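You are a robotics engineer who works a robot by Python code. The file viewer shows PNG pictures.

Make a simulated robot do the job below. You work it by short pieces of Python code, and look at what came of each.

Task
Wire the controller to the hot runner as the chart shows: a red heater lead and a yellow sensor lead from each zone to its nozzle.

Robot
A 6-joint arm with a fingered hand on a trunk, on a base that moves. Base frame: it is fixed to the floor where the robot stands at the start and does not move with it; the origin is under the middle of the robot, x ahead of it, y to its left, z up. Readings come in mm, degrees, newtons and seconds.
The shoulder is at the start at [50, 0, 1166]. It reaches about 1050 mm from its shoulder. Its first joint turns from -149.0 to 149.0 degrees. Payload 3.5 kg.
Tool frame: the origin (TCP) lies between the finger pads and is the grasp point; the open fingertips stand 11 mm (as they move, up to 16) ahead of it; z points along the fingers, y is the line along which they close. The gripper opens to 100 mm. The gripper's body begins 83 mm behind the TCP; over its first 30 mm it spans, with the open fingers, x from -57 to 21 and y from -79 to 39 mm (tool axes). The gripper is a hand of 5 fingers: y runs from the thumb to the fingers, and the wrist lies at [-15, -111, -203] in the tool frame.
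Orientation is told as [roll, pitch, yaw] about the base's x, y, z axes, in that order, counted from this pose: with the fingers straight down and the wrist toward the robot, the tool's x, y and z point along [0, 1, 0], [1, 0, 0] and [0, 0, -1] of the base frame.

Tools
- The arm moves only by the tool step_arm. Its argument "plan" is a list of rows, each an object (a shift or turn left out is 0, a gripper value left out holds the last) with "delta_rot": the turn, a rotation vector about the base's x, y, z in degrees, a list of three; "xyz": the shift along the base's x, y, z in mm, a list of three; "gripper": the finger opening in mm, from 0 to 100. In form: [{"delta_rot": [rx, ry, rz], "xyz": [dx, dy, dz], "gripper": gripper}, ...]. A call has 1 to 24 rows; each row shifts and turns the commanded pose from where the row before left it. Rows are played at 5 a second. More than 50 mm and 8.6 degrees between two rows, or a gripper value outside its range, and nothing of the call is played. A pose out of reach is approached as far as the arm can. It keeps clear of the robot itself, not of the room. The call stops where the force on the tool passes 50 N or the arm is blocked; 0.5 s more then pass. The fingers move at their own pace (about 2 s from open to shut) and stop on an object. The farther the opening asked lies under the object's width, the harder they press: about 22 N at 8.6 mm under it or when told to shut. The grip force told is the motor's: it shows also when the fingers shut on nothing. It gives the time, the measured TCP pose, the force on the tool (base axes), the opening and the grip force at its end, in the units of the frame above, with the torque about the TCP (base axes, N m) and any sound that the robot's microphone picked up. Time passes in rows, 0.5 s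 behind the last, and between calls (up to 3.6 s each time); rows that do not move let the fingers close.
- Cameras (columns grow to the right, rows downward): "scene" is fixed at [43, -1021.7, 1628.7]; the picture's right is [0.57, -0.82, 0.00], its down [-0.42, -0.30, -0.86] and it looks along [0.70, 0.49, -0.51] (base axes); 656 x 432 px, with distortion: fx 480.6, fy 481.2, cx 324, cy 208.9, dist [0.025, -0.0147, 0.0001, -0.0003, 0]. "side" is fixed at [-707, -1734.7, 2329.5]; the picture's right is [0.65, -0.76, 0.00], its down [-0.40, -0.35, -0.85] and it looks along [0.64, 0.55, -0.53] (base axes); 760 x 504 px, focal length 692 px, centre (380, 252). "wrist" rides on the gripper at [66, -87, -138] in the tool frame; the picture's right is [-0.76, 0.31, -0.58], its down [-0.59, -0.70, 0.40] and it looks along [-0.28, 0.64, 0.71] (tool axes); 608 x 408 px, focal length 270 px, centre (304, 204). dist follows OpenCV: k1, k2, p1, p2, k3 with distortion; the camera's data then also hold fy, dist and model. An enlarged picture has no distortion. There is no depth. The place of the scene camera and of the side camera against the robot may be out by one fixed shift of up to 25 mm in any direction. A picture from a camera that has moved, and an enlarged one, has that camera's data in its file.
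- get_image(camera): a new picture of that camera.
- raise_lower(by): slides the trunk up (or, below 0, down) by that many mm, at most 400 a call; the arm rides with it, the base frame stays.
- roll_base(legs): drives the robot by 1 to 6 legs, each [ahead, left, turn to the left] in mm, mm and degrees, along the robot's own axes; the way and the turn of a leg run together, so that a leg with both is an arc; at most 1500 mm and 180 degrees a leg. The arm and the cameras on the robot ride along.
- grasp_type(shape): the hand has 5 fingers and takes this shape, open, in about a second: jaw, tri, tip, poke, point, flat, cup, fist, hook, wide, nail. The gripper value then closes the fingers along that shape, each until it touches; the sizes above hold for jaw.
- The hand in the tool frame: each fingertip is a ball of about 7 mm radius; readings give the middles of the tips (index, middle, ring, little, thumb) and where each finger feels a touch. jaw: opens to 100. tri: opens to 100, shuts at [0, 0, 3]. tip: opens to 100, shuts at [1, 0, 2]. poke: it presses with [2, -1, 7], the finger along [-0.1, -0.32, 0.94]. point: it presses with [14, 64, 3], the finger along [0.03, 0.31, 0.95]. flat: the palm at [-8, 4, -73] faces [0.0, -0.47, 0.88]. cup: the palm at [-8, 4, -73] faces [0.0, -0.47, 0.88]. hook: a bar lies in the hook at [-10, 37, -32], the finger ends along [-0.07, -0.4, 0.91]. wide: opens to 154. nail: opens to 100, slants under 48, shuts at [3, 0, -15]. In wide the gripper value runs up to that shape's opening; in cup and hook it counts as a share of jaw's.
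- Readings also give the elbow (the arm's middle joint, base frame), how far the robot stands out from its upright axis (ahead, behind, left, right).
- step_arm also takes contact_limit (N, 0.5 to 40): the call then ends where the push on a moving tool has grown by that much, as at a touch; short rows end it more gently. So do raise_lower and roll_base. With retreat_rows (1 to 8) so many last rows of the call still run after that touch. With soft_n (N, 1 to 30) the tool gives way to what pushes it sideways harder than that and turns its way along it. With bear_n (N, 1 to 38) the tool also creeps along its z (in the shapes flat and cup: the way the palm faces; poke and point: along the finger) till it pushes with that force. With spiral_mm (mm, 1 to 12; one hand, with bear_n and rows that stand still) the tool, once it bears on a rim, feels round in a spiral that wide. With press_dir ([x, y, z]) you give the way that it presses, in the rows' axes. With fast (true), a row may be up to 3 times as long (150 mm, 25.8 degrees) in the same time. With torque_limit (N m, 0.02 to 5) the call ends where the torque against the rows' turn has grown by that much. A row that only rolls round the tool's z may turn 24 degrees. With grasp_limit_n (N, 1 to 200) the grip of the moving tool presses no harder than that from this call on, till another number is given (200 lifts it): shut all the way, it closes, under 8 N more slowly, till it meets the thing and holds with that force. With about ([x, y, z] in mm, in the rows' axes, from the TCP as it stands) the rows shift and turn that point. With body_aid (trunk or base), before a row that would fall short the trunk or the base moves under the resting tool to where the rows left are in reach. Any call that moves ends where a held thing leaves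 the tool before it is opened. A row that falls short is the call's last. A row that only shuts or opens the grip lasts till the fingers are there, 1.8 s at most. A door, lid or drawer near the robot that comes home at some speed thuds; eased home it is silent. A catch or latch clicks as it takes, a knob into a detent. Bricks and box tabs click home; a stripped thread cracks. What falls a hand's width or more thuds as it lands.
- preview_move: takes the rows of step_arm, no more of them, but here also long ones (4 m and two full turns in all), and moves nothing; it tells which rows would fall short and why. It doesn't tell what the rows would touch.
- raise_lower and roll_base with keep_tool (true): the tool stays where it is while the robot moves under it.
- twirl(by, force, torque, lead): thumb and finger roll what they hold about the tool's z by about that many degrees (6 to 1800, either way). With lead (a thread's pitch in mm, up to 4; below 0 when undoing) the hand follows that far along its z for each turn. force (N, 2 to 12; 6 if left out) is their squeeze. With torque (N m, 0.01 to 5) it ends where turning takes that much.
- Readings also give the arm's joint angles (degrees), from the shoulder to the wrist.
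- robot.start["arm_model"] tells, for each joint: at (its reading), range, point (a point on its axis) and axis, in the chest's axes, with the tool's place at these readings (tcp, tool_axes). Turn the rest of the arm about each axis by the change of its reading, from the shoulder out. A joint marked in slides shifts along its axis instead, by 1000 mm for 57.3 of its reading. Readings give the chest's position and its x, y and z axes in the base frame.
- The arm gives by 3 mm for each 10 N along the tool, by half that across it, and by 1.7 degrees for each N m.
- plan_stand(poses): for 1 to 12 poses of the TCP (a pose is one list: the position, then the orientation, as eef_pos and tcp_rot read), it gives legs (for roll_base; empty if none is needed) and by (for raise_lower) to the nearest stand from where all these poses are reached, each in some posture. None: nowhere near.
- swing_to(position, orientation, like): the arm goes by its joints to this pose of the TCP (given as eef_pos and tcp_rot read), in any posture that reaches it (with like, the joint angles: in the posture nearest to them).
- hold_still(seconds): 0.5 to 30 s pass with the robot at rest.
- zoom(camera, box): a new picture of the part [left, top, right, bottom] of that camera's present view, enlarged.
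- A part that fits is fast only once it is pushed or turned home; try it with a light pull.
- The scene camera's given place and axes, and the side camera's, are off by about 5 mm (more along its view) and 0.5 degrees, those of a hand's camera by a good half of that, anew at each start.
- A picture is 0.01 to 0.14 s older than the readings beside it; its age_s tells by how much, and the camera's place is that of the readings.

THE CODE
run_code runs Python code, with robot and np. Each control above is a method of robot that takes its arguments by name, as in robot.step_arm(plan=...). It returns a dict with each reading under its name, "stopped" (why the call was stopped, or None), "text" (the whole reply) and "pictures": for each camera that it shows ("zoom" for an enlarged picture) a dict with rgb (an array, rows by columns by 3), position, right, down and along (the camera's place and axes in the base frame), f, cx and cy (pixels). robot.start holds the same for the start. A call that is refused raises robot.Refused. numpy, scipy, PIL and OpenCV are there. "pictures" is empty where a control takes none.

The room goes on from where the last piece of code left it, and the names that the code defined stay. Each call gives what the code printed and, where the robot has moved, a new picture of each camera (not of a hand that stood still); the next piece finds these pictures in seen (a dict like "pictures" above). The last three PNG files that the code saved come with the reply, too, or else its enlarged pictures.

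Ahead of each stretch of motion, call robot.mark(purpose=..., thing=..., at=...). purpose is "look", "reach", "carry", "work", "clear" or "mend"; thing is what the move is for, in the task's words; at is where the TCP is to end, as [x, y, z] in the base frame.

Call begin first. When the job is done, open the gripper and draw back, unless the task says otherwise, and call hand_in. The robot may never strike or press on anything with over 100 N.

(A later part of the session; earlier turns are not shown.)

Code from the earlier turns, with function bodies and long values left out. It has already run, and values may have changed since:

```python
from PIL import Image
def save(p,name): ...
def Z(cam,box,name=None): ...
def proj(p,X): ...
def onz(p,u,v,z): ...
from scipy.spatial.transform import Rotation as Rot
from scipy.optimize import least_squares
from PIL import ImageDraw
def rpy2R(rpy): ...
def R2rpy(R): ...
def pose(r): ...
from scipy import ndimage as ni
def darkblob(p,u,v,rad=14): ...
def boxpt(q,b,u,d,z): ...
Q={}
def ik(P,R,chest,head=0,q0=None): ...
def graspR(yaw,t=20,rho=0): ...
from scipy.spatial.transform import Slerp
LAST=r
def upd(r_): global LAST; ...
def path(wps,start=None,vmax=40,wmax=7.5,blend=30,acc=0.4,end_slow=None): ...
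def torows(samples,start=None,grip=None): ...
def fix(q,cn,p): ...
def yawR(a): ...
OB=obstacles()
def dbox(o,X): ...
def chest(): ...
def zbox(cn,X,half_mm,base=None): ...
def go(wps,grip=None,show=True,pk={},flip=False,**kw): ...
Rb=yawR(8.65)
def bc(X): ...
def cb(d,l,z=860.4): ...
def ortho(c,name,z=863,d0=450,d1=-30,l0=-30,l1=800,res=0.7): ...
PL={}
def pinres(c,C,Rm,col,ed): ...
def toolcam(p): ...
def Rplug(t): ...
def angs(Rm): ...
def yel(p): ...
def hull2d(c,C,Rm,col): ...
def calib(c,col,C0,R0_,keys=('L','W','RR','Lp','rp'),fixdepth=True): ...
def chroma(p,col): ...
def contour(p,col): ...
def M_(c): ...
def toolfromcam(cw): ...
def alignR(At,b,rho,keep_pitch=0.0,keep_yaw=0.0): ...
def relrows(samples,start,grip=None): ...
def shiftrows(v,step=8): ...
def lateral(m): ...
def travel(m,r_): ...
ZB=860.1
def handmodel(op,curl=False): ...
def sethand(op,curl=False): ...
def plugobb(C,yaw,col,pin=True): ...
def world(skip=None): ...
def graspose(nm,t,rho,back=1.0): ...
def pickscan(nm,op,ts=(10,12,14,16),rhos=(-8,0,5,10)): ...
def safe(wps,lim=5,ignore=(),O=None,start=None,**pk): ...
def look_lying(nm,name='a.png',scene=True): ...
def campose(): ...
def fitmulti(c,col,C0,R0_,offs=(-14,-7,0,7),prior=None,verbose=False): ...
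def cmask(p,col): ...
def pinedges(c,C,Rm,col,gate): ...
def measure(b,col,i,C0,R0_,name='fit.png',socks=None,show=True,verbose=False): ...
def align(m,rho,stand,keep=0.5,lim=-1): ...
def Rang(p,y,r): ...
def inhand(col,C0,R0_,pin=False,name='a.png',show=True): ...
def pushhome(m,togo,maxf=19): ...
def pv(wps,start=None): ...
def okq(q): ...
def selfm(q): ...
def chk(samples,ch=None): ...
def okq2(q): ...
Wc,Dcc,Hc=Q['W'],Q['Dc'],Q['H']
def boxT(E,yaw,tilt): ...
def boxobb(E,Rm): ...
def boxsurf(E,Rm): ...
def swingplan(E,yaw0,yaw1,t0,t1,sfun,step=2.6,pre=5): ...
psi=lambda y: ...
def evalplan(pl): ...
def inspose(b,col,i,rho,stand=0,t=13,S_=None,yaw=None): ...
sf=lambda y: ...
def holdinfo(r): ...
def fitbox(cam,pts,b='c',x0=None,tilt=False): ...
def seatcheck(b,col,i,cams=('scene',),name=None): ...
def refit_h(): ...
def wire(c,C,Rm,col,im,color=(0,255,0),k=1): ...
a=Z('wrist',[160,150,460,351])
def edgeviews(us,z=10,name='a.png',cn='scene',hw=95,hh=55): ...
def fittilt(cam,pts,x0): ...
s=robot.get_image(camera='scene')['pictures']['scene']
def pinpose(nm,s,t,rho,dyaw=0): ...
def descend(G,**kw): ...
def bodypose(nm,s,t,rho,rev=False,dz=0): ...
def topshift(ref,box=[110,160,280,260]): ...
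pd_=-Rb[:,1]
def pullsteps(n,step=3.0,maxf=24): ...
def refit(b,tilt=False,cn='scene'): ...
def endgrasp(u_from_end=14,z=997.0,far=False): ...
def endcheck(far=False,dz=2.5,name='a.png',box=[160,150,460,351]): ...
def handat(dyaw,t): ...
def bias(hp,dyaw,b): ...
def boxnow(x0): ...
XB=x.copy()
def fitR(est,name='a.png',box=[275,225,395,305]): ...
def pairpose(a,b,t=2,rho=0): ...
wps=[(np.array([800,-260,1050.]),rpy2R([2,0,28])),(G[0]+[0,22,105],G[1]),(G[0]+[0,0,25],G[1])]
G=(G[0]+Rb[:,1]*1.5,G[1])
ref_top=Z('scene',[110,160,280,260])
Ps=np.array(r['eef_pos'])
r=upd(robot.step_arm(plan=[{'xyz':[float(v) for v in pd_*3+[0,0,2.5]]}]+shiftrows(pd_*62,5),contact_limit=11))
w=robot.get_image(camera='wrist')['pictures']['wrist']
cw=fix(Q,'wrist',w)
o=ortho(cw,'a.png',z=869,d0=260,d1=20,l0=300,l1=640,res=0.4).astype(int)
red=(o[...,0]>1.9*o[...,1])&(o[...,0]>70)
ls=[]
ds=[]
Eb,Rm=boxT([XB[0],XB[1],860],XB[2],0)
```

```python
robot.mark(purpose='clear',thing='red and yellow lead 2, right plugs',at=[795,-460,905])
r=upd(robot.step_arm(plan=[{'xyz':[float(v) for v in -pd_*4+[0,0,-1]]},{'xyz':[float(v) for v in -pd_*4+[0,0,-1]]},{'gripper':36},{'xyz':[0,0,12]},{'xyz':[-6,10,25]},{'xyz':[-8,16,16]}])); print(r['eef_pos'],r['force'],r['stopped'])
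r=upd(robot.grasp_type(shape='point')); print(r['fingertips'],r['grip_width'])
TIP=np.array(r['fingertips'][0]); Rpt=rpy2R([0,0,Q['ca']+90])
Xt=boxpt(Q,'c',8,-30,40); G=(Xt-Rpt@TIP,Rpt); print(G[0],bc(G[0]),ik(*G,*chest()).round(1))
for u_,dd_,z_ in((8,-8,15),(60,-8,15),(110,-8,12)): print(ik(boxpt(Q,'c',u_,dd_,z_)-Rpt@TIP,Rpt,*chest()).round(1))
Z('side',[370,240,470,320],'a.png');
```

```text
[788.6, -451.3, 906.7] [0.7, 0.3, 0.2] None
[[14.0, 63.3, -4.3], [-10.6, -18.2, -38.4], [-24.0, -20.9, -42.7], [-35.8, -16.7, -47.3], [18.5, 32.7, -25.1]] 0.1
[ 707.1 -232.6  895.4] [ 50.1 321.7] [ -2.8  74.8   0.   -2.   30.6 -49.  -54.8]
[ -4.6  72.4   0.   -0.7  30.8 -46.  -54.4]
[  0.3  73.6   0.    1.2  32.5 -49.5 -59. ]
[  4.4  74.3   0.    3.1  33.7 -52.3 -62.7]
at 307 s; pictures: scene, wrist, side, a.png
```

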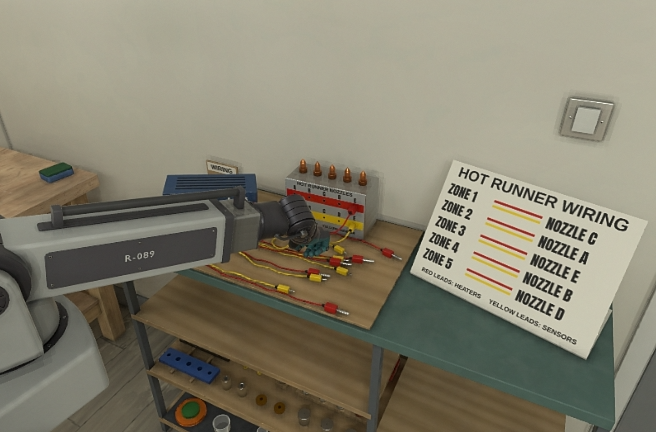

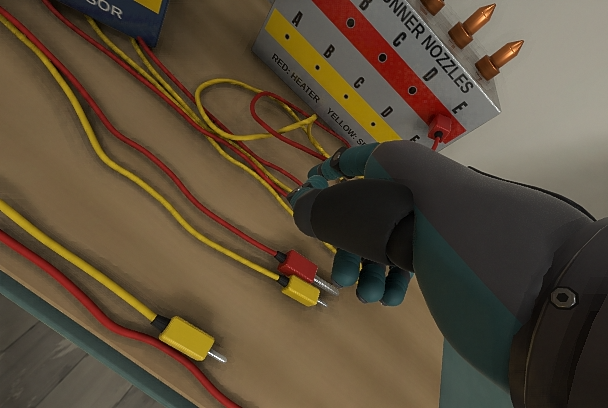

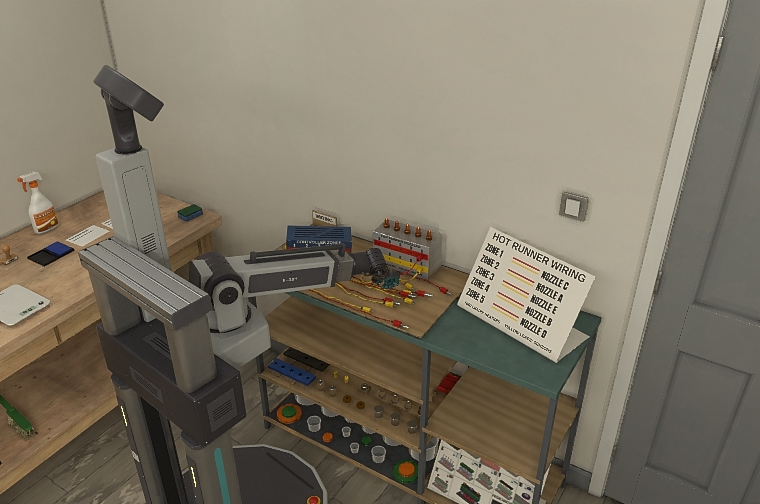

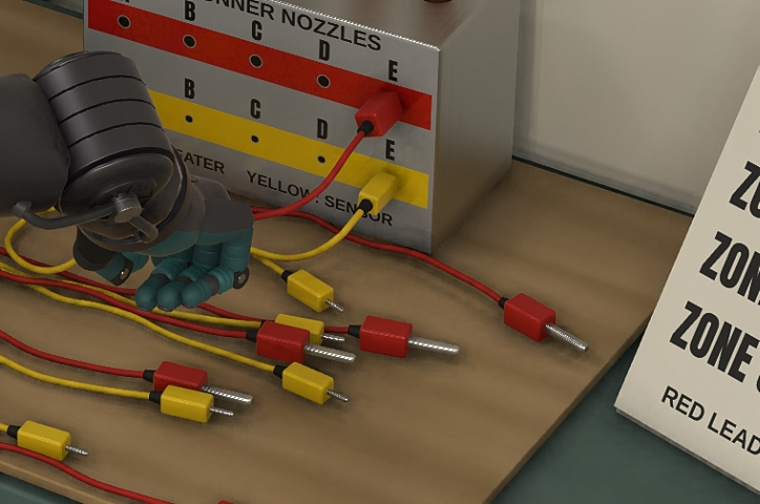

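```python
Rpt=graspR(Q['ca']+180,0,9); print(R2rpy(Rpt))
def tippose(u_,dd_,z_): return (boxpt(Q,'c',u_,dd_,z_)-Rpt@TIP,Rpt)
G=tippose(12,-17,36); Pa,Ra=pose(LAST)
wps=[((Pa+G[0])/2+[16,0,12],Slerp([0,1],Rot.from_matrix([Ra,Rpt]))(0.5).as_matrix()),G]
sm=path(wps,vmax=30); print(chk(sm),[ik(*s_,*chest())[3].round(1) for s_ in sm],ik(*tippose(8,-8,14),*chest())[3])
print([(Rm.T@(p_+R_@TIP-Eb)).round().tolist() for p_,R_ in sm])
assert not chk(sm)
robot.mark(purpose='mend',thing='red heater lead 2: press its cord down out of the controller\'s bottom edge',at=[float(v) for v in tippose(8,-8,14)[0]])
r=go(wps,pk=dict(vmax=30))
w=robot.get_image(camera='wrist')['pictures']['wrist']; cw=fix(Q,'wrist',w)
a=fix(Q,'wrist',zbox('wrist',boxpt(Q,'c',5,-5,12),32)); save(a,'a.png')
```

```text
[ 0.   9.  42.5]
[(8, 3, np.float64(-0.1)), (9, 3, np.float64(-0.1))] [np.float64(2.2), np.float64(1.9), np.float64(1.6), np.float64(1.3), np.float64(1.0), np.float64(0.7), np.float64(0.3), np.float64(0.1), np.float64(-0.1), np.float64(-0.1)] 0.4091482194734368
[[123.0, -167.0, 52.0], [101.0, -154.0, 53.0], [74.0, -138.0, 54.0], [46.0, -122.0, 55.0], [18.0, -109.0, 54.0], [-11.0, -99.0, 50.0], [-41.0, -90.0, 46.0], [-71.0, -81.0, 41.0], [-95.0, -75.0, 38.0], [-107.0, -72.0, 36.0]]
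Traceback (most recent call last):
  File "code152", line 7, in <module>
    assert not chk(sm)
           ^^^^^^^^^^^
AssertionError
at 307 s; pictures: none, as the robot has not moved
```

```python
Rpt=graspR(Q['ca']+180,0,12)
G=tippose(12,-16,34)
wps=[((Pa+G[0])/2+[14,0,14],Slerp([0,1],Rot.from_matrix([Ra,Rpt]))(0.5).as_matrix()),G]
sm=path(wps,vmax=30); print([ik(*s_,*chest())[3].round(1) for s_ in sm][-3:]); assert not chk(sm)
robot.mark(purpose='mend',thing='red heater lead 2: press its cord down out of the controller\'s bottom edge',at=[float(v) for v in tippose(8,-8,14)[0]])
r=go(wps,pk=dict(vmax=30))
w=robot.get_image(camera='wrist')['pictures']['wrist']; cw=fix(Q,'wrist',w)
a=fix(Q,'wrist',zbox('wrist',boxpt(Q,'c',5,-5,12),32)); save(a,'a.png')
```

```text
[np.float64(0.5), np.float64(0.4), np.float64(0.4)]
stopped: None | t: 309.1 | eef_pos: [720.8, -224.4, 903.5] | tcp_rot: [-0.4, 11.7, 42.2] | force: [-0.2, -0.1, 0.2] | moment: [0.01, 0.03, -0.01] | grip_width: 0.1 | grasp_force: 0.1 | fingertips: [[14.0, 61.9, -2.7], [-9.6, -18.7, -45.2], [-22.6, -21.6, -49.6], [-33.7, -19.3, -55.0], [18.1, 30.2, -23.8]] | joint angles: [-6.9, 79.3, 0.0, 0.3, 16.4, -59.2, -41.4] | joints allow a turn about the tool's z of: [0.0, -100.0]
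at 309 s; pictures: scene, wrist, side, a.png
```

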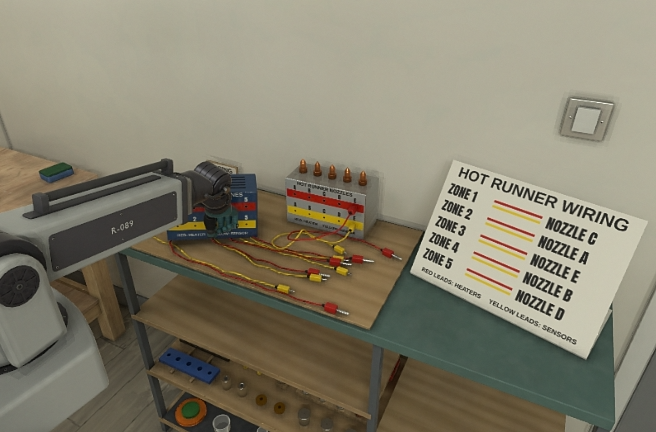

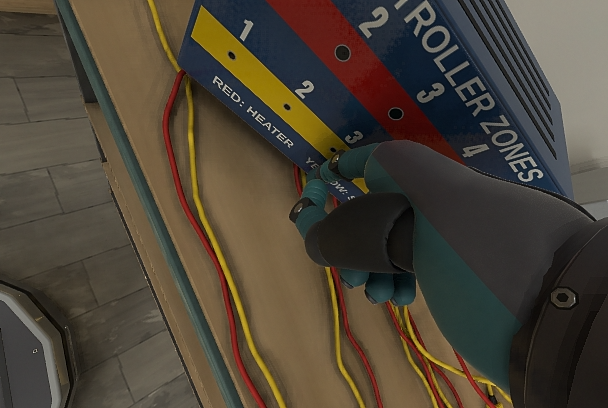

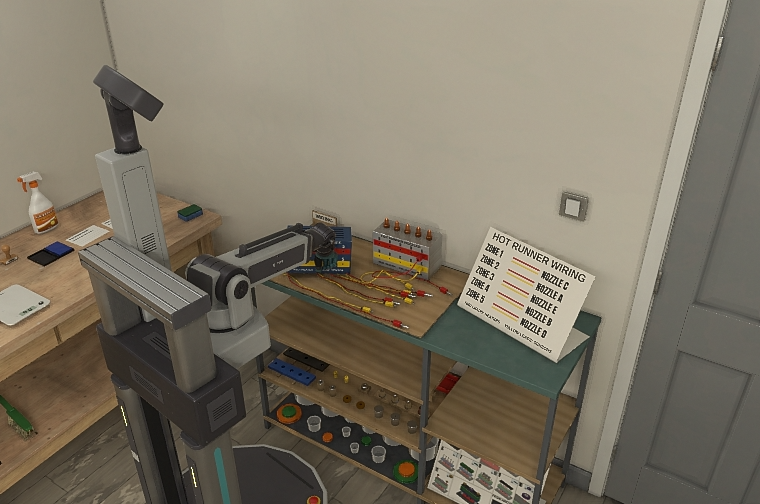

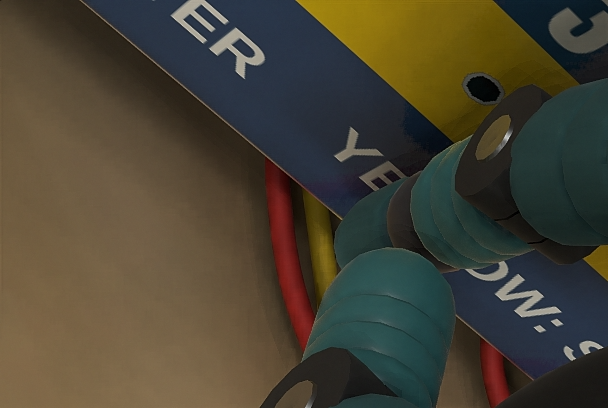

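```python
b=fix(Q,'scene',zbox('scene',boxpt(Q,'c',20,-5,10),10)); k=2
im=Image.fromarray(np.asarray(b['rgb'])).resize((656*k,437*k),Image.LANCZOS); o=np.array(im).astype(float); Image.fromarray(np.clip((o/255)**0.6*300,0,255).astype(np.uint8)).save('b.png')
a2=fix(Q,'wrist',Z('wrist',[255,145,357,213])); o=np.asarray(a2['rgb']).astype(float); Image.fromarray(np.clip((o/255)**0.6*330,0,255).astype(np.uint8)).resize((1216,816),Image.LANCZOS).save('a.png')
```

```text
at 309 s; pictures: b.png, a.png
```

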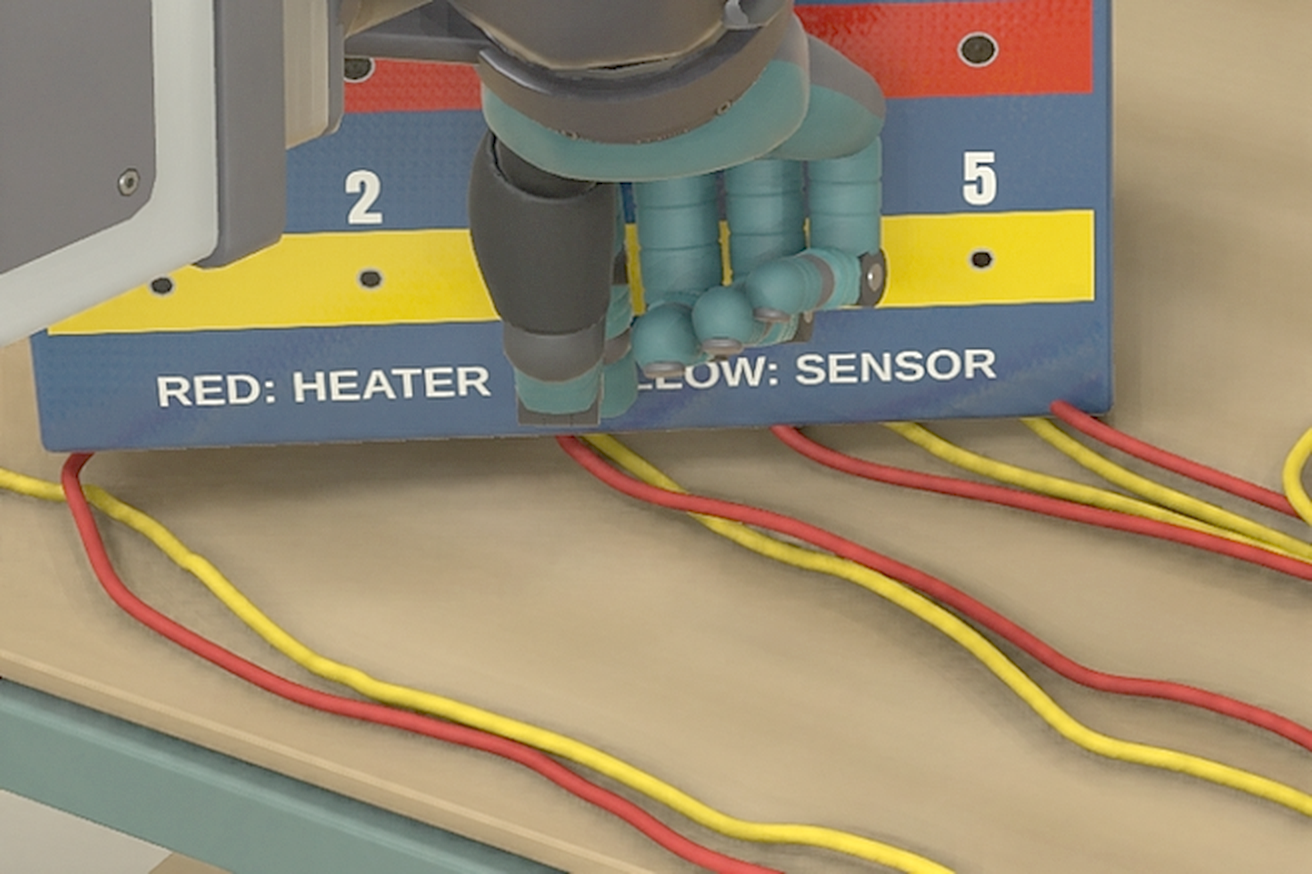

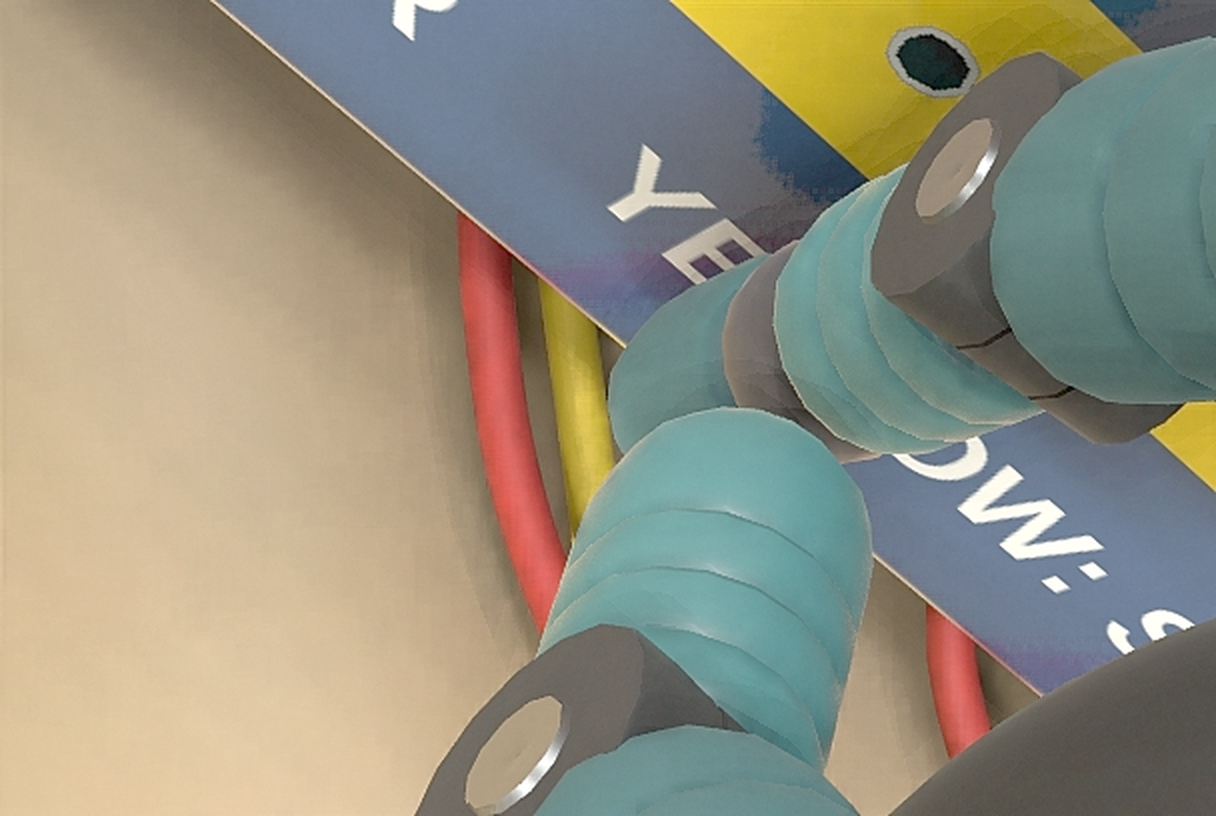

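```python
pts={}
for cam,key in((fix(Q,'wrist',w),'w'),):
    pass
# box pose from the hand camera and the scene camera together
obs_=[]
for k in(('y',0),('y',1),('y',2),('r',1),('r',2)):
    Eb,Rm=boxT([XB[0],XB[1],XB[4]],XB[2],XB[3]); X=Eb+Rm@np.array([-Wc/2+(k[1]-2)*Q['s'],-Dcc/2,Q['z'+k[0]]])
    cz=fix(Q,'wrist',zbox('wrist',X,10)); uv=darkblob(cz,*proj(cz,X))[:2]; obs_.append((cz,k,np.array(uv),0.3)); print(k,(np.array(uv)-proj(cz,X)).round(1),round(cz['f']/((X-cz['position'])@cz['along']),1))
for k,uv in((('y',0),(81,143)),(('y',1),(185,139)),(('y',4),(490,130)),(('r',4),(489,24))): obs_.append((b,k,np.array(darkblob(b,*uv)[:2]),1))
def fb(x):
    Eb,Rm=boxT([x[0],x[1],x[4]],x[2],x[3]); Rm=Rm@Rot.from_euler('x',x[5],degrees=True).as_matrix()
    return np.concatenate([(proj(c,Eb+Rm@np.array([-Wc/2+(k[1]-2)*Q['s'],-Dcc/2,Q['z'+k[0]]]))-uv)*wt for c,k,uv,wt in obs_]+[[(x[4]-861)/2,x[5]/1]])
s=least_squares(fb,np.r_[XB,0]); print(s.x.round(1),np.abs(s.fun).max())
Eb,Rm=boxT([s.x[0],s.x[1],s.x[4]],s.x[2],s.x[3]); Rm=Rm@Rot.from_euler('x',s.x[5],degrees=True).as_matrix()
def tobox(X): v=Rm.T@(X-Eb); return np.array([v[0]+Wc/2,v[1]+Dcc/2,v[2]])
def curve3(cA,ptsA,cB,polyB):
    polyB=np.array(polyB,float); tt=np.linspace(0,len(polyB)-1,300); PB=np.stack([np.interp(tt,range(len(polyB)),polyB[:,i]) for i in(0,1)],1)
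    for uv in ptsA:
        zs=np.arange(858,885,0.1); Xs=np.array([onz(cA,*uv,z) for z in zs]); d=np.linalg.norm(proj(cB,Xs)[:,None]-PB[None],axis=-1).min(1); j=d.argmin(); print(uv,tobox(Xs[j]).round(1),'z',round(zs[j]-ZB,1),round(d[j],2))
curve3(a2,np.array([(485,240),(488,320),(497,400),(513,490),(540,580)])/2,b,np.array([(545,415),(568,442),(590,465),(620,484),(660,497),(720,508)])/2)
print('yellow'); curve3(a2,np.array([(566,310),(577,400),(590,480)])/2,b,np.array([(565,415),(595,440),(630,462),(670,487),(720,520)])/2)
```

```text
('y', 0) [3.2 6.4] 9.6
Traceback (most recent call last):
  File "code155", line 8, in <module>
    cz=fix(Q,'wrist',zbox('wrist',X,10)); uv=darkblob(cz,*proj(cz,X))[:2]; obs_.append((cz,k,np.array(uv),0.3)); print(k,(np.array(uv)-proj(cz,X)).round(1),round(cz['f']/((X-cz['position'])@cz['along']),1))
                                             ~~~~~~~~^^^^^^^^^^^^^^^^
  File "code10", line 16, in darkblob
    mm=ni.binary_dilation(ni.binary_fill_holes(lab==best[1]),iterations=1)
                                                    ~~~~^^^
TypeError: 'NoneType' object is not subscriptable
at 309 s; pictures: 715_zoom.png, 717_zoom.png
```

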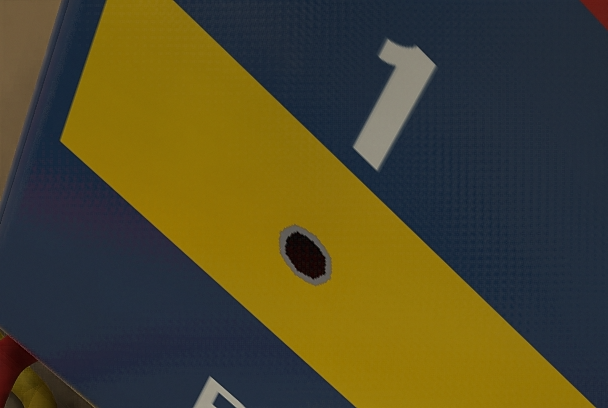

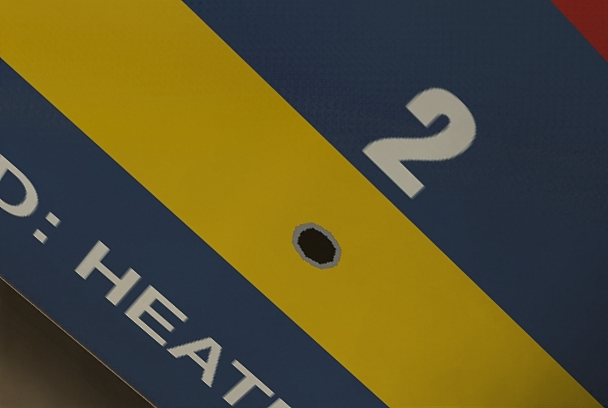

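```python
def holecentre(cz,uv,R_=32):
    g=np.asarray(cz['rgb']).astype(float).sum(-1); u,v=int(uv[0]),int(uv[1]); u0,v0=max(u-R_-20,0),max(v-R_-20,0); win=ni.gaussian_filter(g[v0:v+R_+20,u0:u+R_+20],1.0)
    j,k=np.unravel_index(ni.gaussian_filter(win,4).argmin(),win.shape); th=(win[j,k]+np.median(win))/2; lab,_=ni.label(win<th); cy,cx=ni.center_of_mass(ni.binary_fill_holes(lab==lab[j,k])); return np.array([u0+cx,v0+cy])
obs_=[]
for k in(('y',0),('y',1),('r',1),('r',2)):
    Eb,Rm=boxT([XB[0],XB[1],XB[4]],XB[2],XB[3]); X=Eb+Rm@np.array([-Wc/2+(k[1]-2)*Q['s'],-Dcc/2,Q['z'+k[0]]])
    cz=fix(Q,'wrist',zbox('wrist',X,10)); uv=holecentre(cz,proj(cz,X),12); obs_.append((cz,k,uv,0.3)); print(k,uv.round(1),(uv-proj(cz,X)).round(1))
for k,uv in((('y',0),(81,143)),(('y',1),(185,139)),(('y',4),(490,130)),(('r',4),(489,24))): obs_.append((b,k,np.array(darkblob(b,*uv)[:2]),1))
def fb(x):
    Eb,Rm=boxT([x[0],x[1],x[4]],x[2],x[3]); Rm=Rm@Rot.from_euler('x',x[5],degrees=True).as_matrix()
    return np.concatenate([(proj(c,Eb+Rm@np.array([-Wc/2+(k[1]-2)*Q['s'],-Dcc/2,Q['z'+k[0]]]))-uv)*wt for c,k,uv,wt in obs_]+[[(x[4]-861)/2,x[5]/1]])
s=least_squares(fb,np.r_[XB,0]); print(s.x.round(1),np.abs(s.fun).max()); XB6=s.x
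Eb,Rm=boxT([s.x[0],s.x[1],s.x[4]],s.x[2],s.x[3]); Rm=Rm@Rot.from_euler('x',s.x[5],degrees=True).as_matrix()
def tobox(X): v=Rm.T@(X-Eb); return np.array([v[0]+Wc/2,v[1]+Dcc/2,v[2]])
def curve3(cA,ptsA,cB,polyB):
    polyB=np.array(polyB,float); tt=np.linspace(0,len(polyB)-1,300); PB=np.stack([np.interp(tt,range(len(polyB)),polyB[:,i]) for i in(0,1)],1)
    for uv in ptsA:
        zs=np.arange(858,885,0.1); Xs=np.array([onz(cA,*uv,z) for z in zs]); d=np.linalg.norm(proj(cB,Xs)[:,None]-PB[None],axis=-1).min(1); j=d.argmin(); print(uv,tobox(Xs[j]).round(1),'z',round(zs[j]-ZB,1),round(d[j],2))
curve3(a2,np.array([(485,240),(488,320),(497,400),(513,490),(540,580)])/2,b,np.array([(545,415),(568,442),(590,465),(620,484),(660,497),(720,508)])/2)
print('yellow'); curve3(a2,np.array([(566,310),(577,400),(590,480)])/2,b,np.array([(565,415),(595,440),(630,462),(670,487),(720,520)])/2)
save(obs_[2][0],'a.png')
```

```text
('y', 0) [296.2 233.3] [-6.5 29.5]
('y', 1) [311.4 233. ] [ 7.4 28. ]
('r', 1) [315.4 220. ] [10.8 17.3]
('r', 2) [314.8 219.6] [12.3 16.4]
[ 882.9 -205.8  -46.4    3.8  858.5   -2.2] 4.033179590971429
[242.5 120. ] [-5.4 -2.1  4.5] z 13.3 0.01
[244. 160.] [ -4.7 -12.8  11.5] z 20.7 0.02
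[248.5 200. ] [  6.4  -1.5 -10.1] z -2.1 0.2
[256.5 245. ] [10.1 -8.6 -8. ] z 0.1 0.06
[270. 290.] [ 14.3 -15.1  -5.3] z 2.7 0.08
yellow
[283. 155.] [ 7.7  9.1 -9.6] z -2.1 1.66
[288.5 200. ] [12.   3.  -9.6] z -2.1 0.72
[295. 240.] [16.  -2.1 -9.5] z -2.1 0.36
at 309 s; pictures: a.png
```

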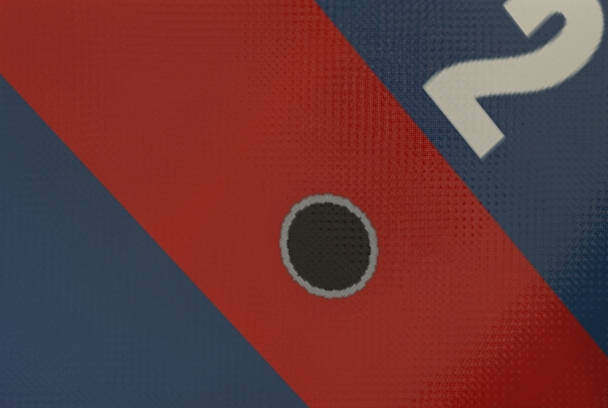

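```python
def ringcentre(cz,uv,R_=95):
    im=np.asarray(cz['rgb']).astype(float); sat=(im.max(-1)-im.min(-1))/(im.max(-1)+1); mk_=(sat<0.22)&(im.mean(-1)>55)
    mk_=ni.binary_fill_holes(ni.binary_closing(mk_,iterations=2)); lab,n=ni.label(mk_); best=None
    for i in range(1,n+1):
        mm=lab==i
        if mm.sum()<250: continue
        cy,cx=ni.center_of_mass(mm); d=np.hypot(cx-uv[0],cy-uv[1])
        if d<R_ and im.mean(-1)[int(cy),int(cx)]<55 and (best is None or d<best[0]): best=(d,cx,cy)
    return None if best is None else np.array(best[1:])
ob2=[]
for cz,k,uv,wt in obs_[:4]:
    uv=ringcentre(cz,(304,204)); print(k,uv)
    if uv is not None: ob2.append((cz,k,uv,0.3))
ob2.append((a2,('y',2),np.array([933,61])/2,0.3)); obs_s=obs_[4:]; obs_=ob2
s=least_squares(fb,np.r_[XB,0]); print(s.x.round(1),np.abs(s.fun).max(),XB.round(1)); XB6=s.x
Eb,Rm=boxT([s.x[0],s.x[1],s.x[4]],s.x[2],s.x[3]); Rm=Rm@Rot.from_euler('x',s.x[5],degrees=True).as_matrix()
im=Image.fromarray(np.asarray(a2['rgb'])); dr=ImageDraw.Draw(im); dr.line([tuple(proj(a2,Eb+Rm@[u_-Wc/2,-Dcc/2,0])) for u_ in(-30,60)],fill=(0,255,0)); 
for z_ in(864,867):
    print(z_,[tobox(onz(a2,*np.array(uv)/2,z_)).round(1).tolist() for uv in[(485,240),(488,320),(497,400),(513,490),(540,580)]],'r3',[tobox(onz(a2,*np.array(uv)/2,z_-2)).round(1).tolist() for uv in[(950,625),(955,690),(968,740)]])
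Pc,Rc,Pn,Rn=campose(); TIP=np.array(LAST['fingertips'][0]); u,v=proj(a2,Pc+Rc@TIP); dr.ellipse([u-3,v-3,u+3,v+3],outline=(0,255,0)); im.save('a.png'); print('tip in box',tobox(Pc+Rc@TIP).round(1),(Pc+Rc@TIP)[2]-ZB)
# left plugs in the picture taken after the swing
def synthcam(P_,rpy):
    R_=rpy2R(rpy); ct=toolcam(w); return dict(ct,position=np.array(P_)+R_@ct['position'],right=R_@ct['right'],down=R_@ct['down'],along=R_@ct['along'])
cs=synthcam([759.6,-69.4,1057.9],[2.1,0.3,43.8])
for nm,uv in(('Ly2',(137,174)),('Lr2',(165,187)),('Ly3',(192,204)),('Lr3',(211,203)),('Ly4',(222,190))): print(nm,bc(onz(cs,*uv,868)).round())
```

```text
('y', 0) [305.  254.8]
('y', 1) [316.3 245.5]
('r', 1) [328.5 245.7]
('r', 2) [329.7 232.2]
[ 884.  -204.3  -45.2    4.   861.2   -0.8] 0.8329746078292486 [ 881.7 -204.3  -47.5    4.1  861.2]
864 [[-2.9, 5.6, -6.5], [0.2, -0.0, -6.4], [3.7, -5.2, -6.2], [8.0, -10.7, -6.0], [13.0, -15.6, -5.7]] r3 [[46.4, 4.8, -5.1], [49.0, 0.1, -5.0], [51.8, -3.0, -4.8]]
867 [[-3.9, 3.4, -3.6], [-0.8, -2.1, -3.5], [2.6, -7.3, -3.3], [6.8, -12.7, -3.1], [11.7, -17.5, -2.8]] r3 [[44.7, 2.7, -2.2], [47.3, -2.0, -2.1], [50.0, -5.0, -2.0]]
tip in box [  4.8 -14.4  21.9] 32.02555937029774
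Ly2 [104.  -7.]
Lr2 [128.  17.]
Ly3 [150.  48.]
Lr3 [175.  53.]
Ly4 [198.  39.]
at 309 s; pictures: a.png
```

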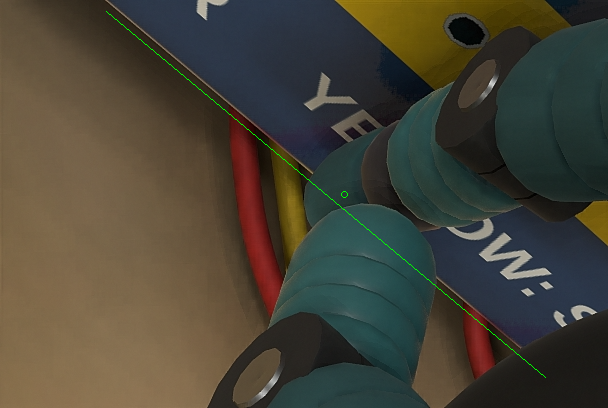

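```python
def frombox(u_,x_,z_): return Eb+Rm@np.array([u_-Wc/2,x_-Dcc/2,z_])
t0=Pc+Rc@TIP; t1=frombox(3.0,-8.6,12); t2=frombox(3.0,-8.6,-3)
r=upd(robot.step_arm(plan=shiftrows(t1-t0,6)+shiftrows(t2-t1,2.5),contact_limit=10)); holdinfo(r)
Pc,Rc,Pn,Rn=campose(); TIP=np.array(LAST['fingertips'][0]); print('tip',TIP,tobox(Pc+Rc@TIP).round(1),(Pc+Rc@TIP)[2]-ZB)
def bright(c,name,k=2): o=np.asarray(c['rgb']).astype(float); im=Image.fromarray(np.clip((o/255)**0.6*320,0,255).astype(np.uint8)); im.resize((int(im.width*k),int(im.height*k)),Image.LANCZOS).save(name)
bright(zbox('wrist',frombox(0,-3,0),10),'a.png',1.5); bright(zbox('scene',frombox(10,-5,5),10),'b.png',1.5)
```

```text
[722.4, -218.1, 879.4] [-0.1, 11.7, 42.2] F [-0.6, -0.3, 2.9] M [0.11, -0.07, -0.05] 0.1 [None, None, None, None, None] None None
tip [14.  61.9 -2.7] [ 4.8 -8.3 -1.8] 8.262938011765527
at 311 s; pictures: scene, wrist, side, a.png, b.png
```

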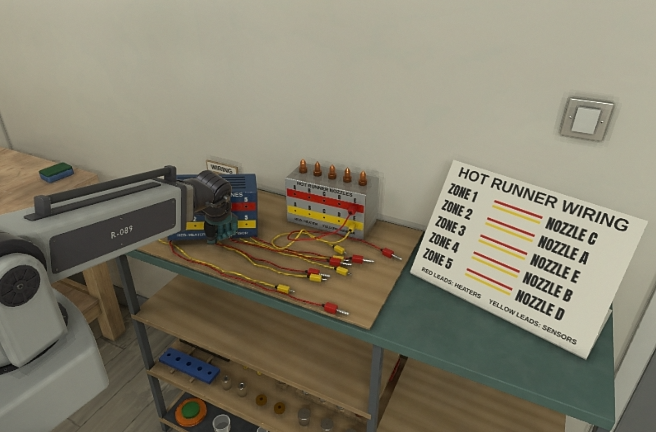

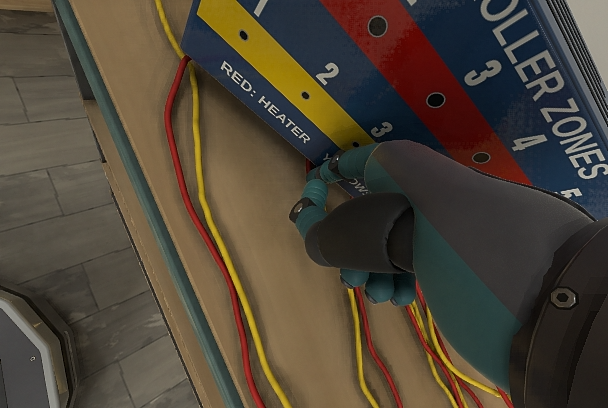

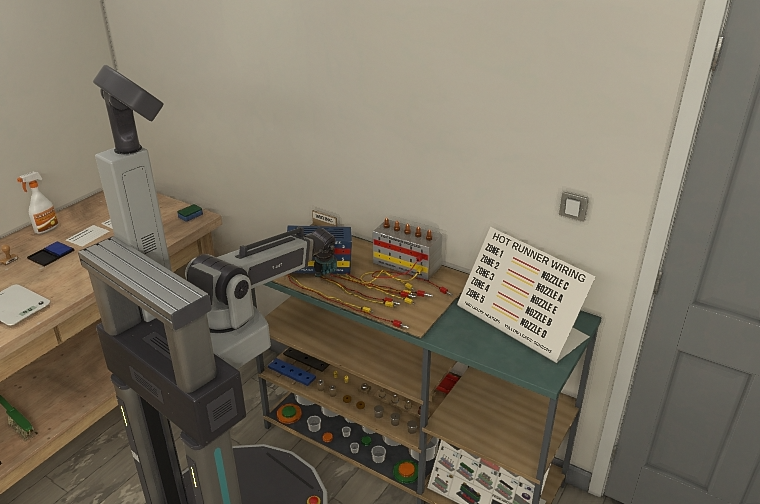

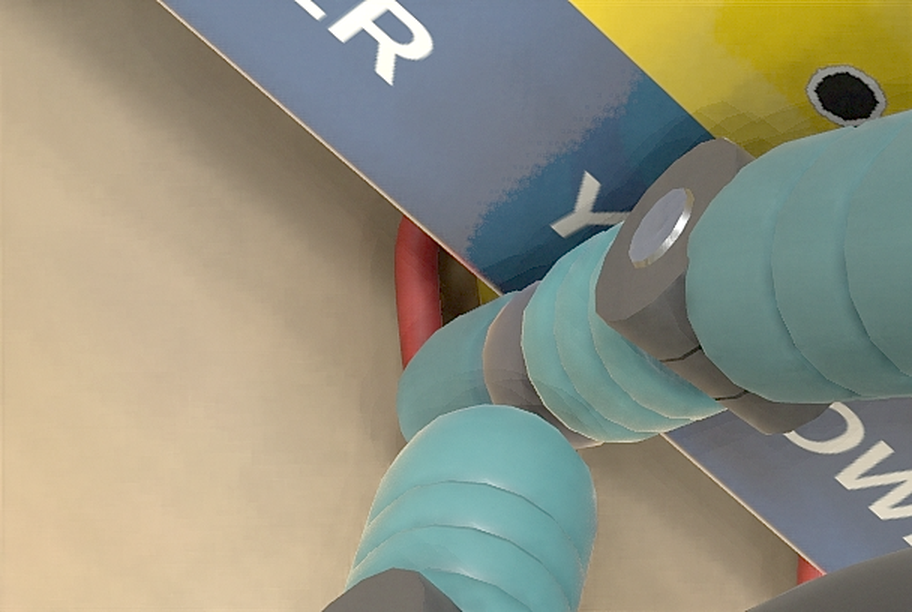

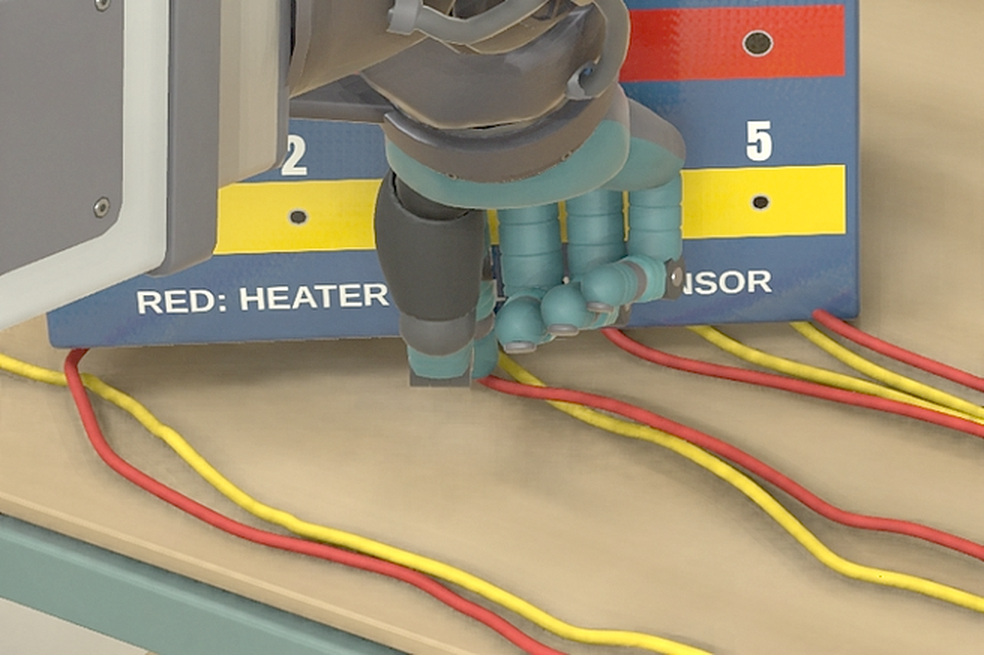

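```python
XB=XB6[:5].copy(); Eb,Rm=boxT([XB[0],XB[1],XB[4]],XB[2],XB[3]); OB['c']=boxobb(Eb,Rm)
Q['cx'],Q['cy']=(np.array([XB[0],XB[1],0])+yawR(XB[2])@[-Wc/2,-Dcc/2,0])[:2]; Q['ca']=XB[2]
relR0=np.array([[-1,0,0],[0,1,0],[0,0,-1.]]).T
tgt=frombox(-Wc/2+14,Dcc/2+4.5,Hc-10.5); Rg_=Rm@relR0; print(tgt,R2rpy(Rg_),'BF',bc(frombox(Wc/2,Dcc,0)),'BN',bc(frombox(-Wc/2,Dcc,0)))
Pa,Ra=pose(LAST); nf=-yawR(XB[2])[:,1]; Ub=yawR(XB[2])[:,0]
wps=[(Pa+nf*8+Ub*8+[0,0,30],Ra),(Pa+nf*12+Ub*26+[0,0,150],Ra),(Pa-nf*55+Ub*10+[0,0,180],Slerp([0,1],Rot.from_matrix([Ra,Rg_]))(0.5).as_matrix()),(tgt+[0,0,40],Rg_)]
sm=path(wps); print(chk(sm),len(sm)); print([round(float(dbox(OB['c'],p_+R_@TIP))-7) for p_,R_ in sm],[ik(*s_,*chest())[3].round(1) for s_ in sm])
```

```text
[ 736.3  -48.9 1010.7] [ 4.   0.  44.8] BF [273.2 288.1] BN [133.2  96.2]
[] 11
[5, 9, 11, 12, 6, 24, 34, 31, 29, 26, 27] [np.float64(0.5), np.float64(0.2), np.float64(0.1), np.float64(0.3), np.float64(0.8), np.float64(1.7), np.float64(2.1), np.float64(1.9), np.float64(1.7), np.float64(1.7), np.float64(1.7)]
at 311 s; pictures: none, as the robot has not moved
```

```python
wps=[(Pa+nf*8+Ub*8+[0,0,30],Ra),(Pa+nf*12+Ub*28+[0,0,175],Ra),(Pa-nf*60+Ub*5+[0,0,190],Slerp([0,1],Rot.from_matrix([Ra,Rg_]))(0.5).as_matrix()),(tgt+[0,0,40],Rg_)]
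sm=path(wps,blend=22); print(chk(sm),[round(float(dbox(OB['c'],p_+R_@TIP))-7) for p_,R_ in sm]); assert not chk(sm)
robot.mark(purpose='reach',thing='controller, near end',at=[float(v) for v in tgt])
r=go(wps,pk=dict(blend=22),show=False); print(r['eef_pos'],r['stopped'])
r=upd(robot.grasp_type(shape='wide')); print(r['grip_width'],r['force'])
r=go([(tgt,Rg_)],pk=dict(vmax=10),contact_limit=4,grip=135,show=False); holdinfo(r)
def endcheck2(u_,name='a.png',box=[160,150,460,351]):
    w=robot.get_image(camera='wrist')['pictures']['wrist']; cw=fix(Q,'wrist',w); Pc,Rc=toolfromcam(cw)
    a=Z('wrist',box); ca=fix(Q,'wrist',a); im=Image.fromarray(np.asarray(a['rgb'])); dr=ImageDraw.Draw(im)
    for d_ in (0,Dcc):
        for z_ in (0,Hc):
            X=frombox(u_,d_,z_); u,v=proj(ca,X); dr.ellipse([u-3,v-3,u+3,v+3],outline=(0,255,0))
        print(d_,(Rc.T@(X-Pc)).round(1))
    im.save(name)
endcheck2(-Wc/2)
```

```text
[] [5, 9, 11, 12, 16, 30, 39, 43, 37, 32, 28, 27]
[736.1, -50.9, 1049.1] None
142.5 [-0.2, 0.9, 0.1]
[736.8, -49.2, 1012.0] [3.8, -0.1, 44.8] F [0.5, 0.3, -0.2] M [-0.01, 0.0, 0.01] 0.1 [None, None, None, None, None] None None
0 [ 14.2 -58.5  -9.6]
109.02033971307232 [14.1 50.5 -9.4]
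at 318 s; pictures: scene, wrist, side, a.png
```

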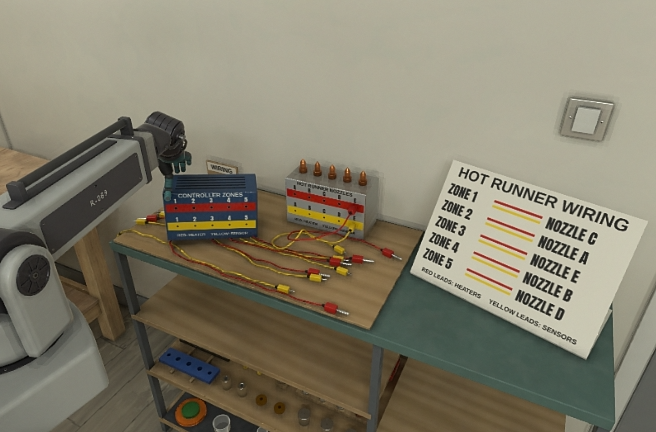

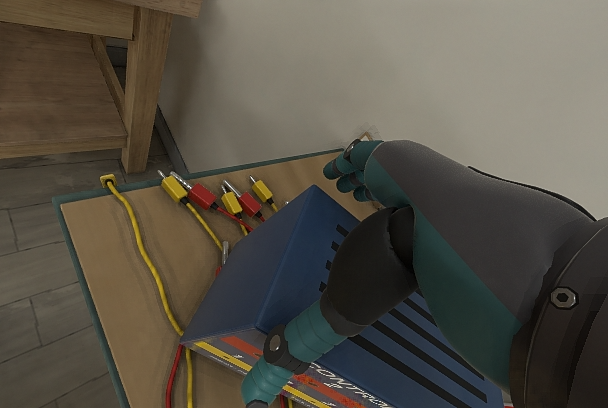

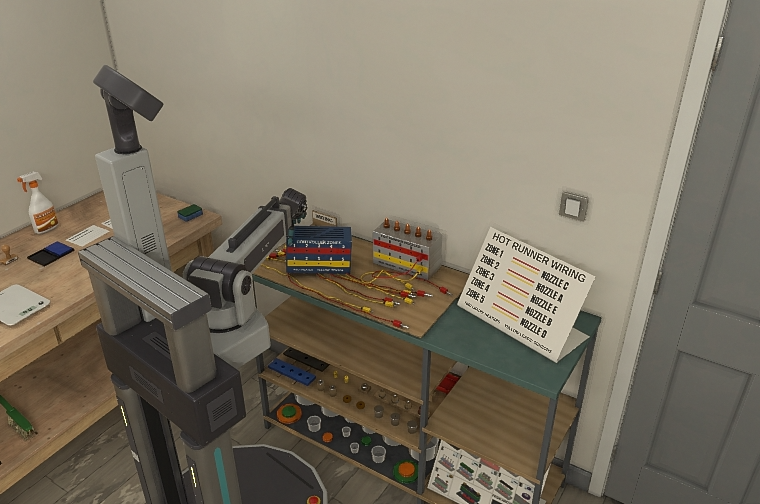

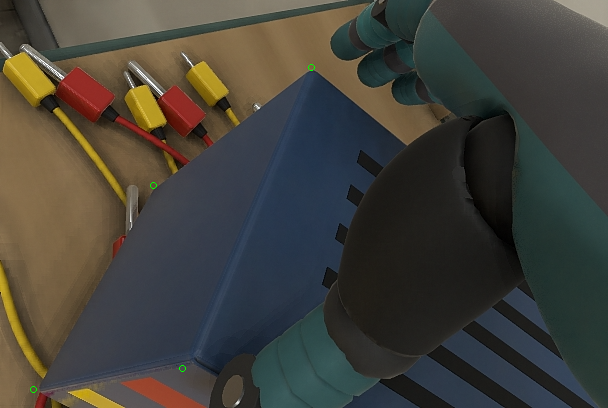

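```python
ya0=-46.4; Uc=yawR(ya0)[:,0]; Dc_=yawR(ya0)[:,1]
r=upd(robot.step_arm(plan=[{'xyz':[float(v) for v in Uc*1.5+Dc_*2.5+[0,0,-1.2]],'gripper':120},{'gripper':60},{},{}],grasp_limit_n=200)); holdinfo(r)
assert r['grasp_force']>19
Ph,Rh=pose(LAST); E1=np.array([883.0,-204.3,860.0]); Eb,Rbx=boxT(E1,ya0,4.0); relP=Rbx.T@(Ph-Eb); relR=Rbx.T@Rh; BF=E1+Dc_*Dcc/2*0.95
full=[bias(handat(d_,6.4),d_,2.5) for d_ in np.arange(0,-67,-3)]; print(chk(full),R2rpy(full[-1][1]),bc(full[-1][0]))
seq=[(0,4.6,0.5),(0,5.4,1),(-0.5,6.1,2),(-1.5,6.4,2.5)]+[(d_,6.4,2.5) for d_ in list(np.arange(-3.2,-28,-2.2))+[-29,-30]]
sm=[bias(handat(d_,t),d_,b_) for d_,t,b_ in seq]
robot.mark(purpose='carry',thing='controller: swing it off the leads to the free strip at the back',at=[float(v) for v in full[-1][0]])
rows=[{'xyz':[float(v) for v in Uc*0.8+[0,0,2.2]]}]*3+torows(sm,start=(Ph,Rh))
r=upd(robot.step_arm(plan=rows)); holdinfo(r); cur=sm[-1]
Ee=BF+yawR(-30)@(E1-BF); x,c_=boxnow([Ee[0],Ee[1],ya0-30,7.5,860.5]); print('planned',Ee)
Z('scene',[105,170,285,290],'a.png');
```

```text
[739.9, -48.6, 1010.5] [3.9, -0.4, 45.1] F [2.4, 0.7, 3.2] M [0.03, 0.04, 0.34] 22.1 [[6.7, 52.6, -7.8], [-10.5, 51.4, 1.0], [-27.9, 51.0, -8.2], None, [0.3, -58.6, -8.1]] None None
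[] [  6.3  -0.5 -20.9] [333.9  92.3]
[828.7, 17.1, 1024.3] [6.7, -0.9, 15.2] F [-3.3, 1.7, -19.8] M [0.16, -0.32, 0.17] 22.2 [[6.8, 52.1, -5.0], [-10.1, 51.4, 1.4], [-28.4, 50.1, -5.7], None, [2.3, -58.4, -6.5]] None None
box [ 871.  -182.1  -76.     7.3  860.2] err 0.64 10
planned [ 870.2 -180.8  860. ]
at 324 s; pictures: scene, wrist, side, a.png
```

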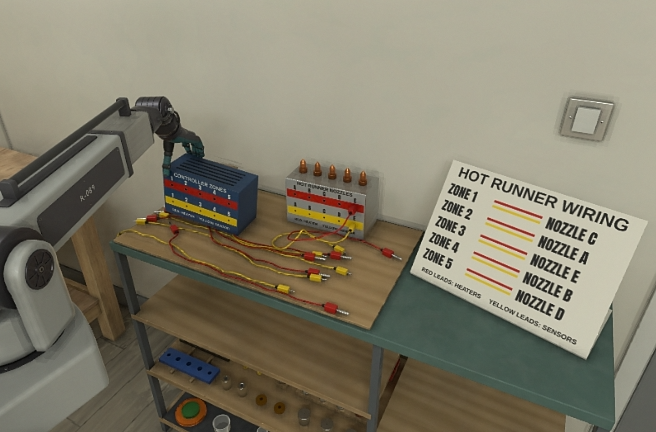

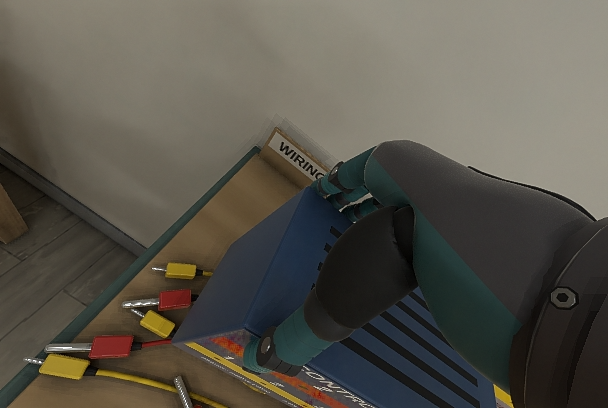

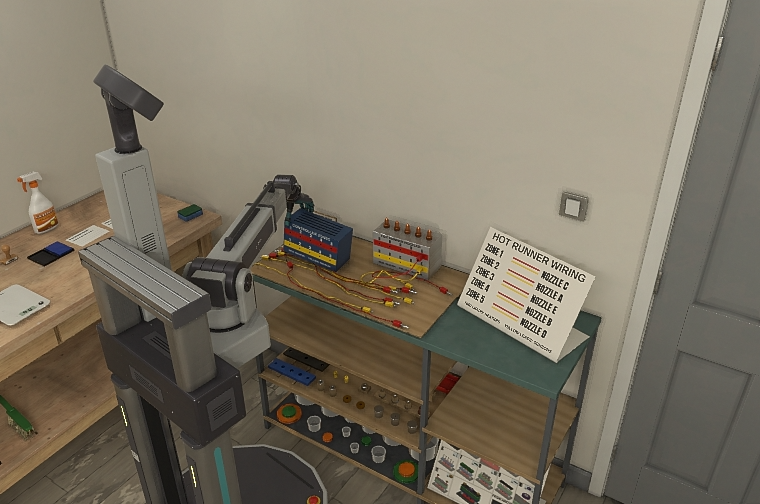

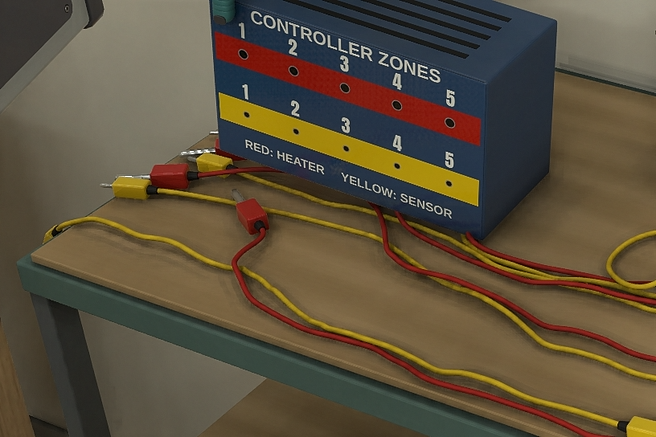

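```python
seq=[(d_,6.4,2.5) for d_ in [-30.7,-32]+list(np.arange(-34,-63,-2.2))+[-64.2,-65.3,-66]]
sm=[bias(handat(d_,t),d_,b_) for d_,t,b_ in seq]
r=upd(robot.step_arm(plan=torows(sm,start=cur))); holdinfo(r); cur=sm[-1]
Ee=BF+yawR(-66)@(E1-BF); x,c_=boxnow([Ee[0],Ee[1],ya0-66,7.3,860.5]); print('planned',Ee)
Eb,Rm=boxT([x[0],x[1],860],x[2],0); print([bc(frombox(u_,d_,0)).round().tolist() for u_ in(Wc/2,-Wc/2) for d_ in(0,Dcc)])
Z('scene',[115,165,295,285],'a.png');
```

```text
[956.4, 39.0, 1022.3] [6.5, -0.9, -20.7] F [-0.1, 5.4, -18.7] M [-0.13, -0.36, 0.23] 21.7 [[6.8, 52.0, -4.6], [-9.8, 50.7, 1.0], [-27.4, 50.9, -3.9], None, [3.0, -58.1, -6.3]] None None
box [ 874.4 -148.9 -111.9    6.4  860.2] err 1.01 10
planned [ 872.6 -148.9  860. ]
[[181.0, 236.0], [275.0, 292.0], [302.0, 31.0], [396.0, 87.0]]
at 328 s; pictures: scene, wrist, side, a.png
```

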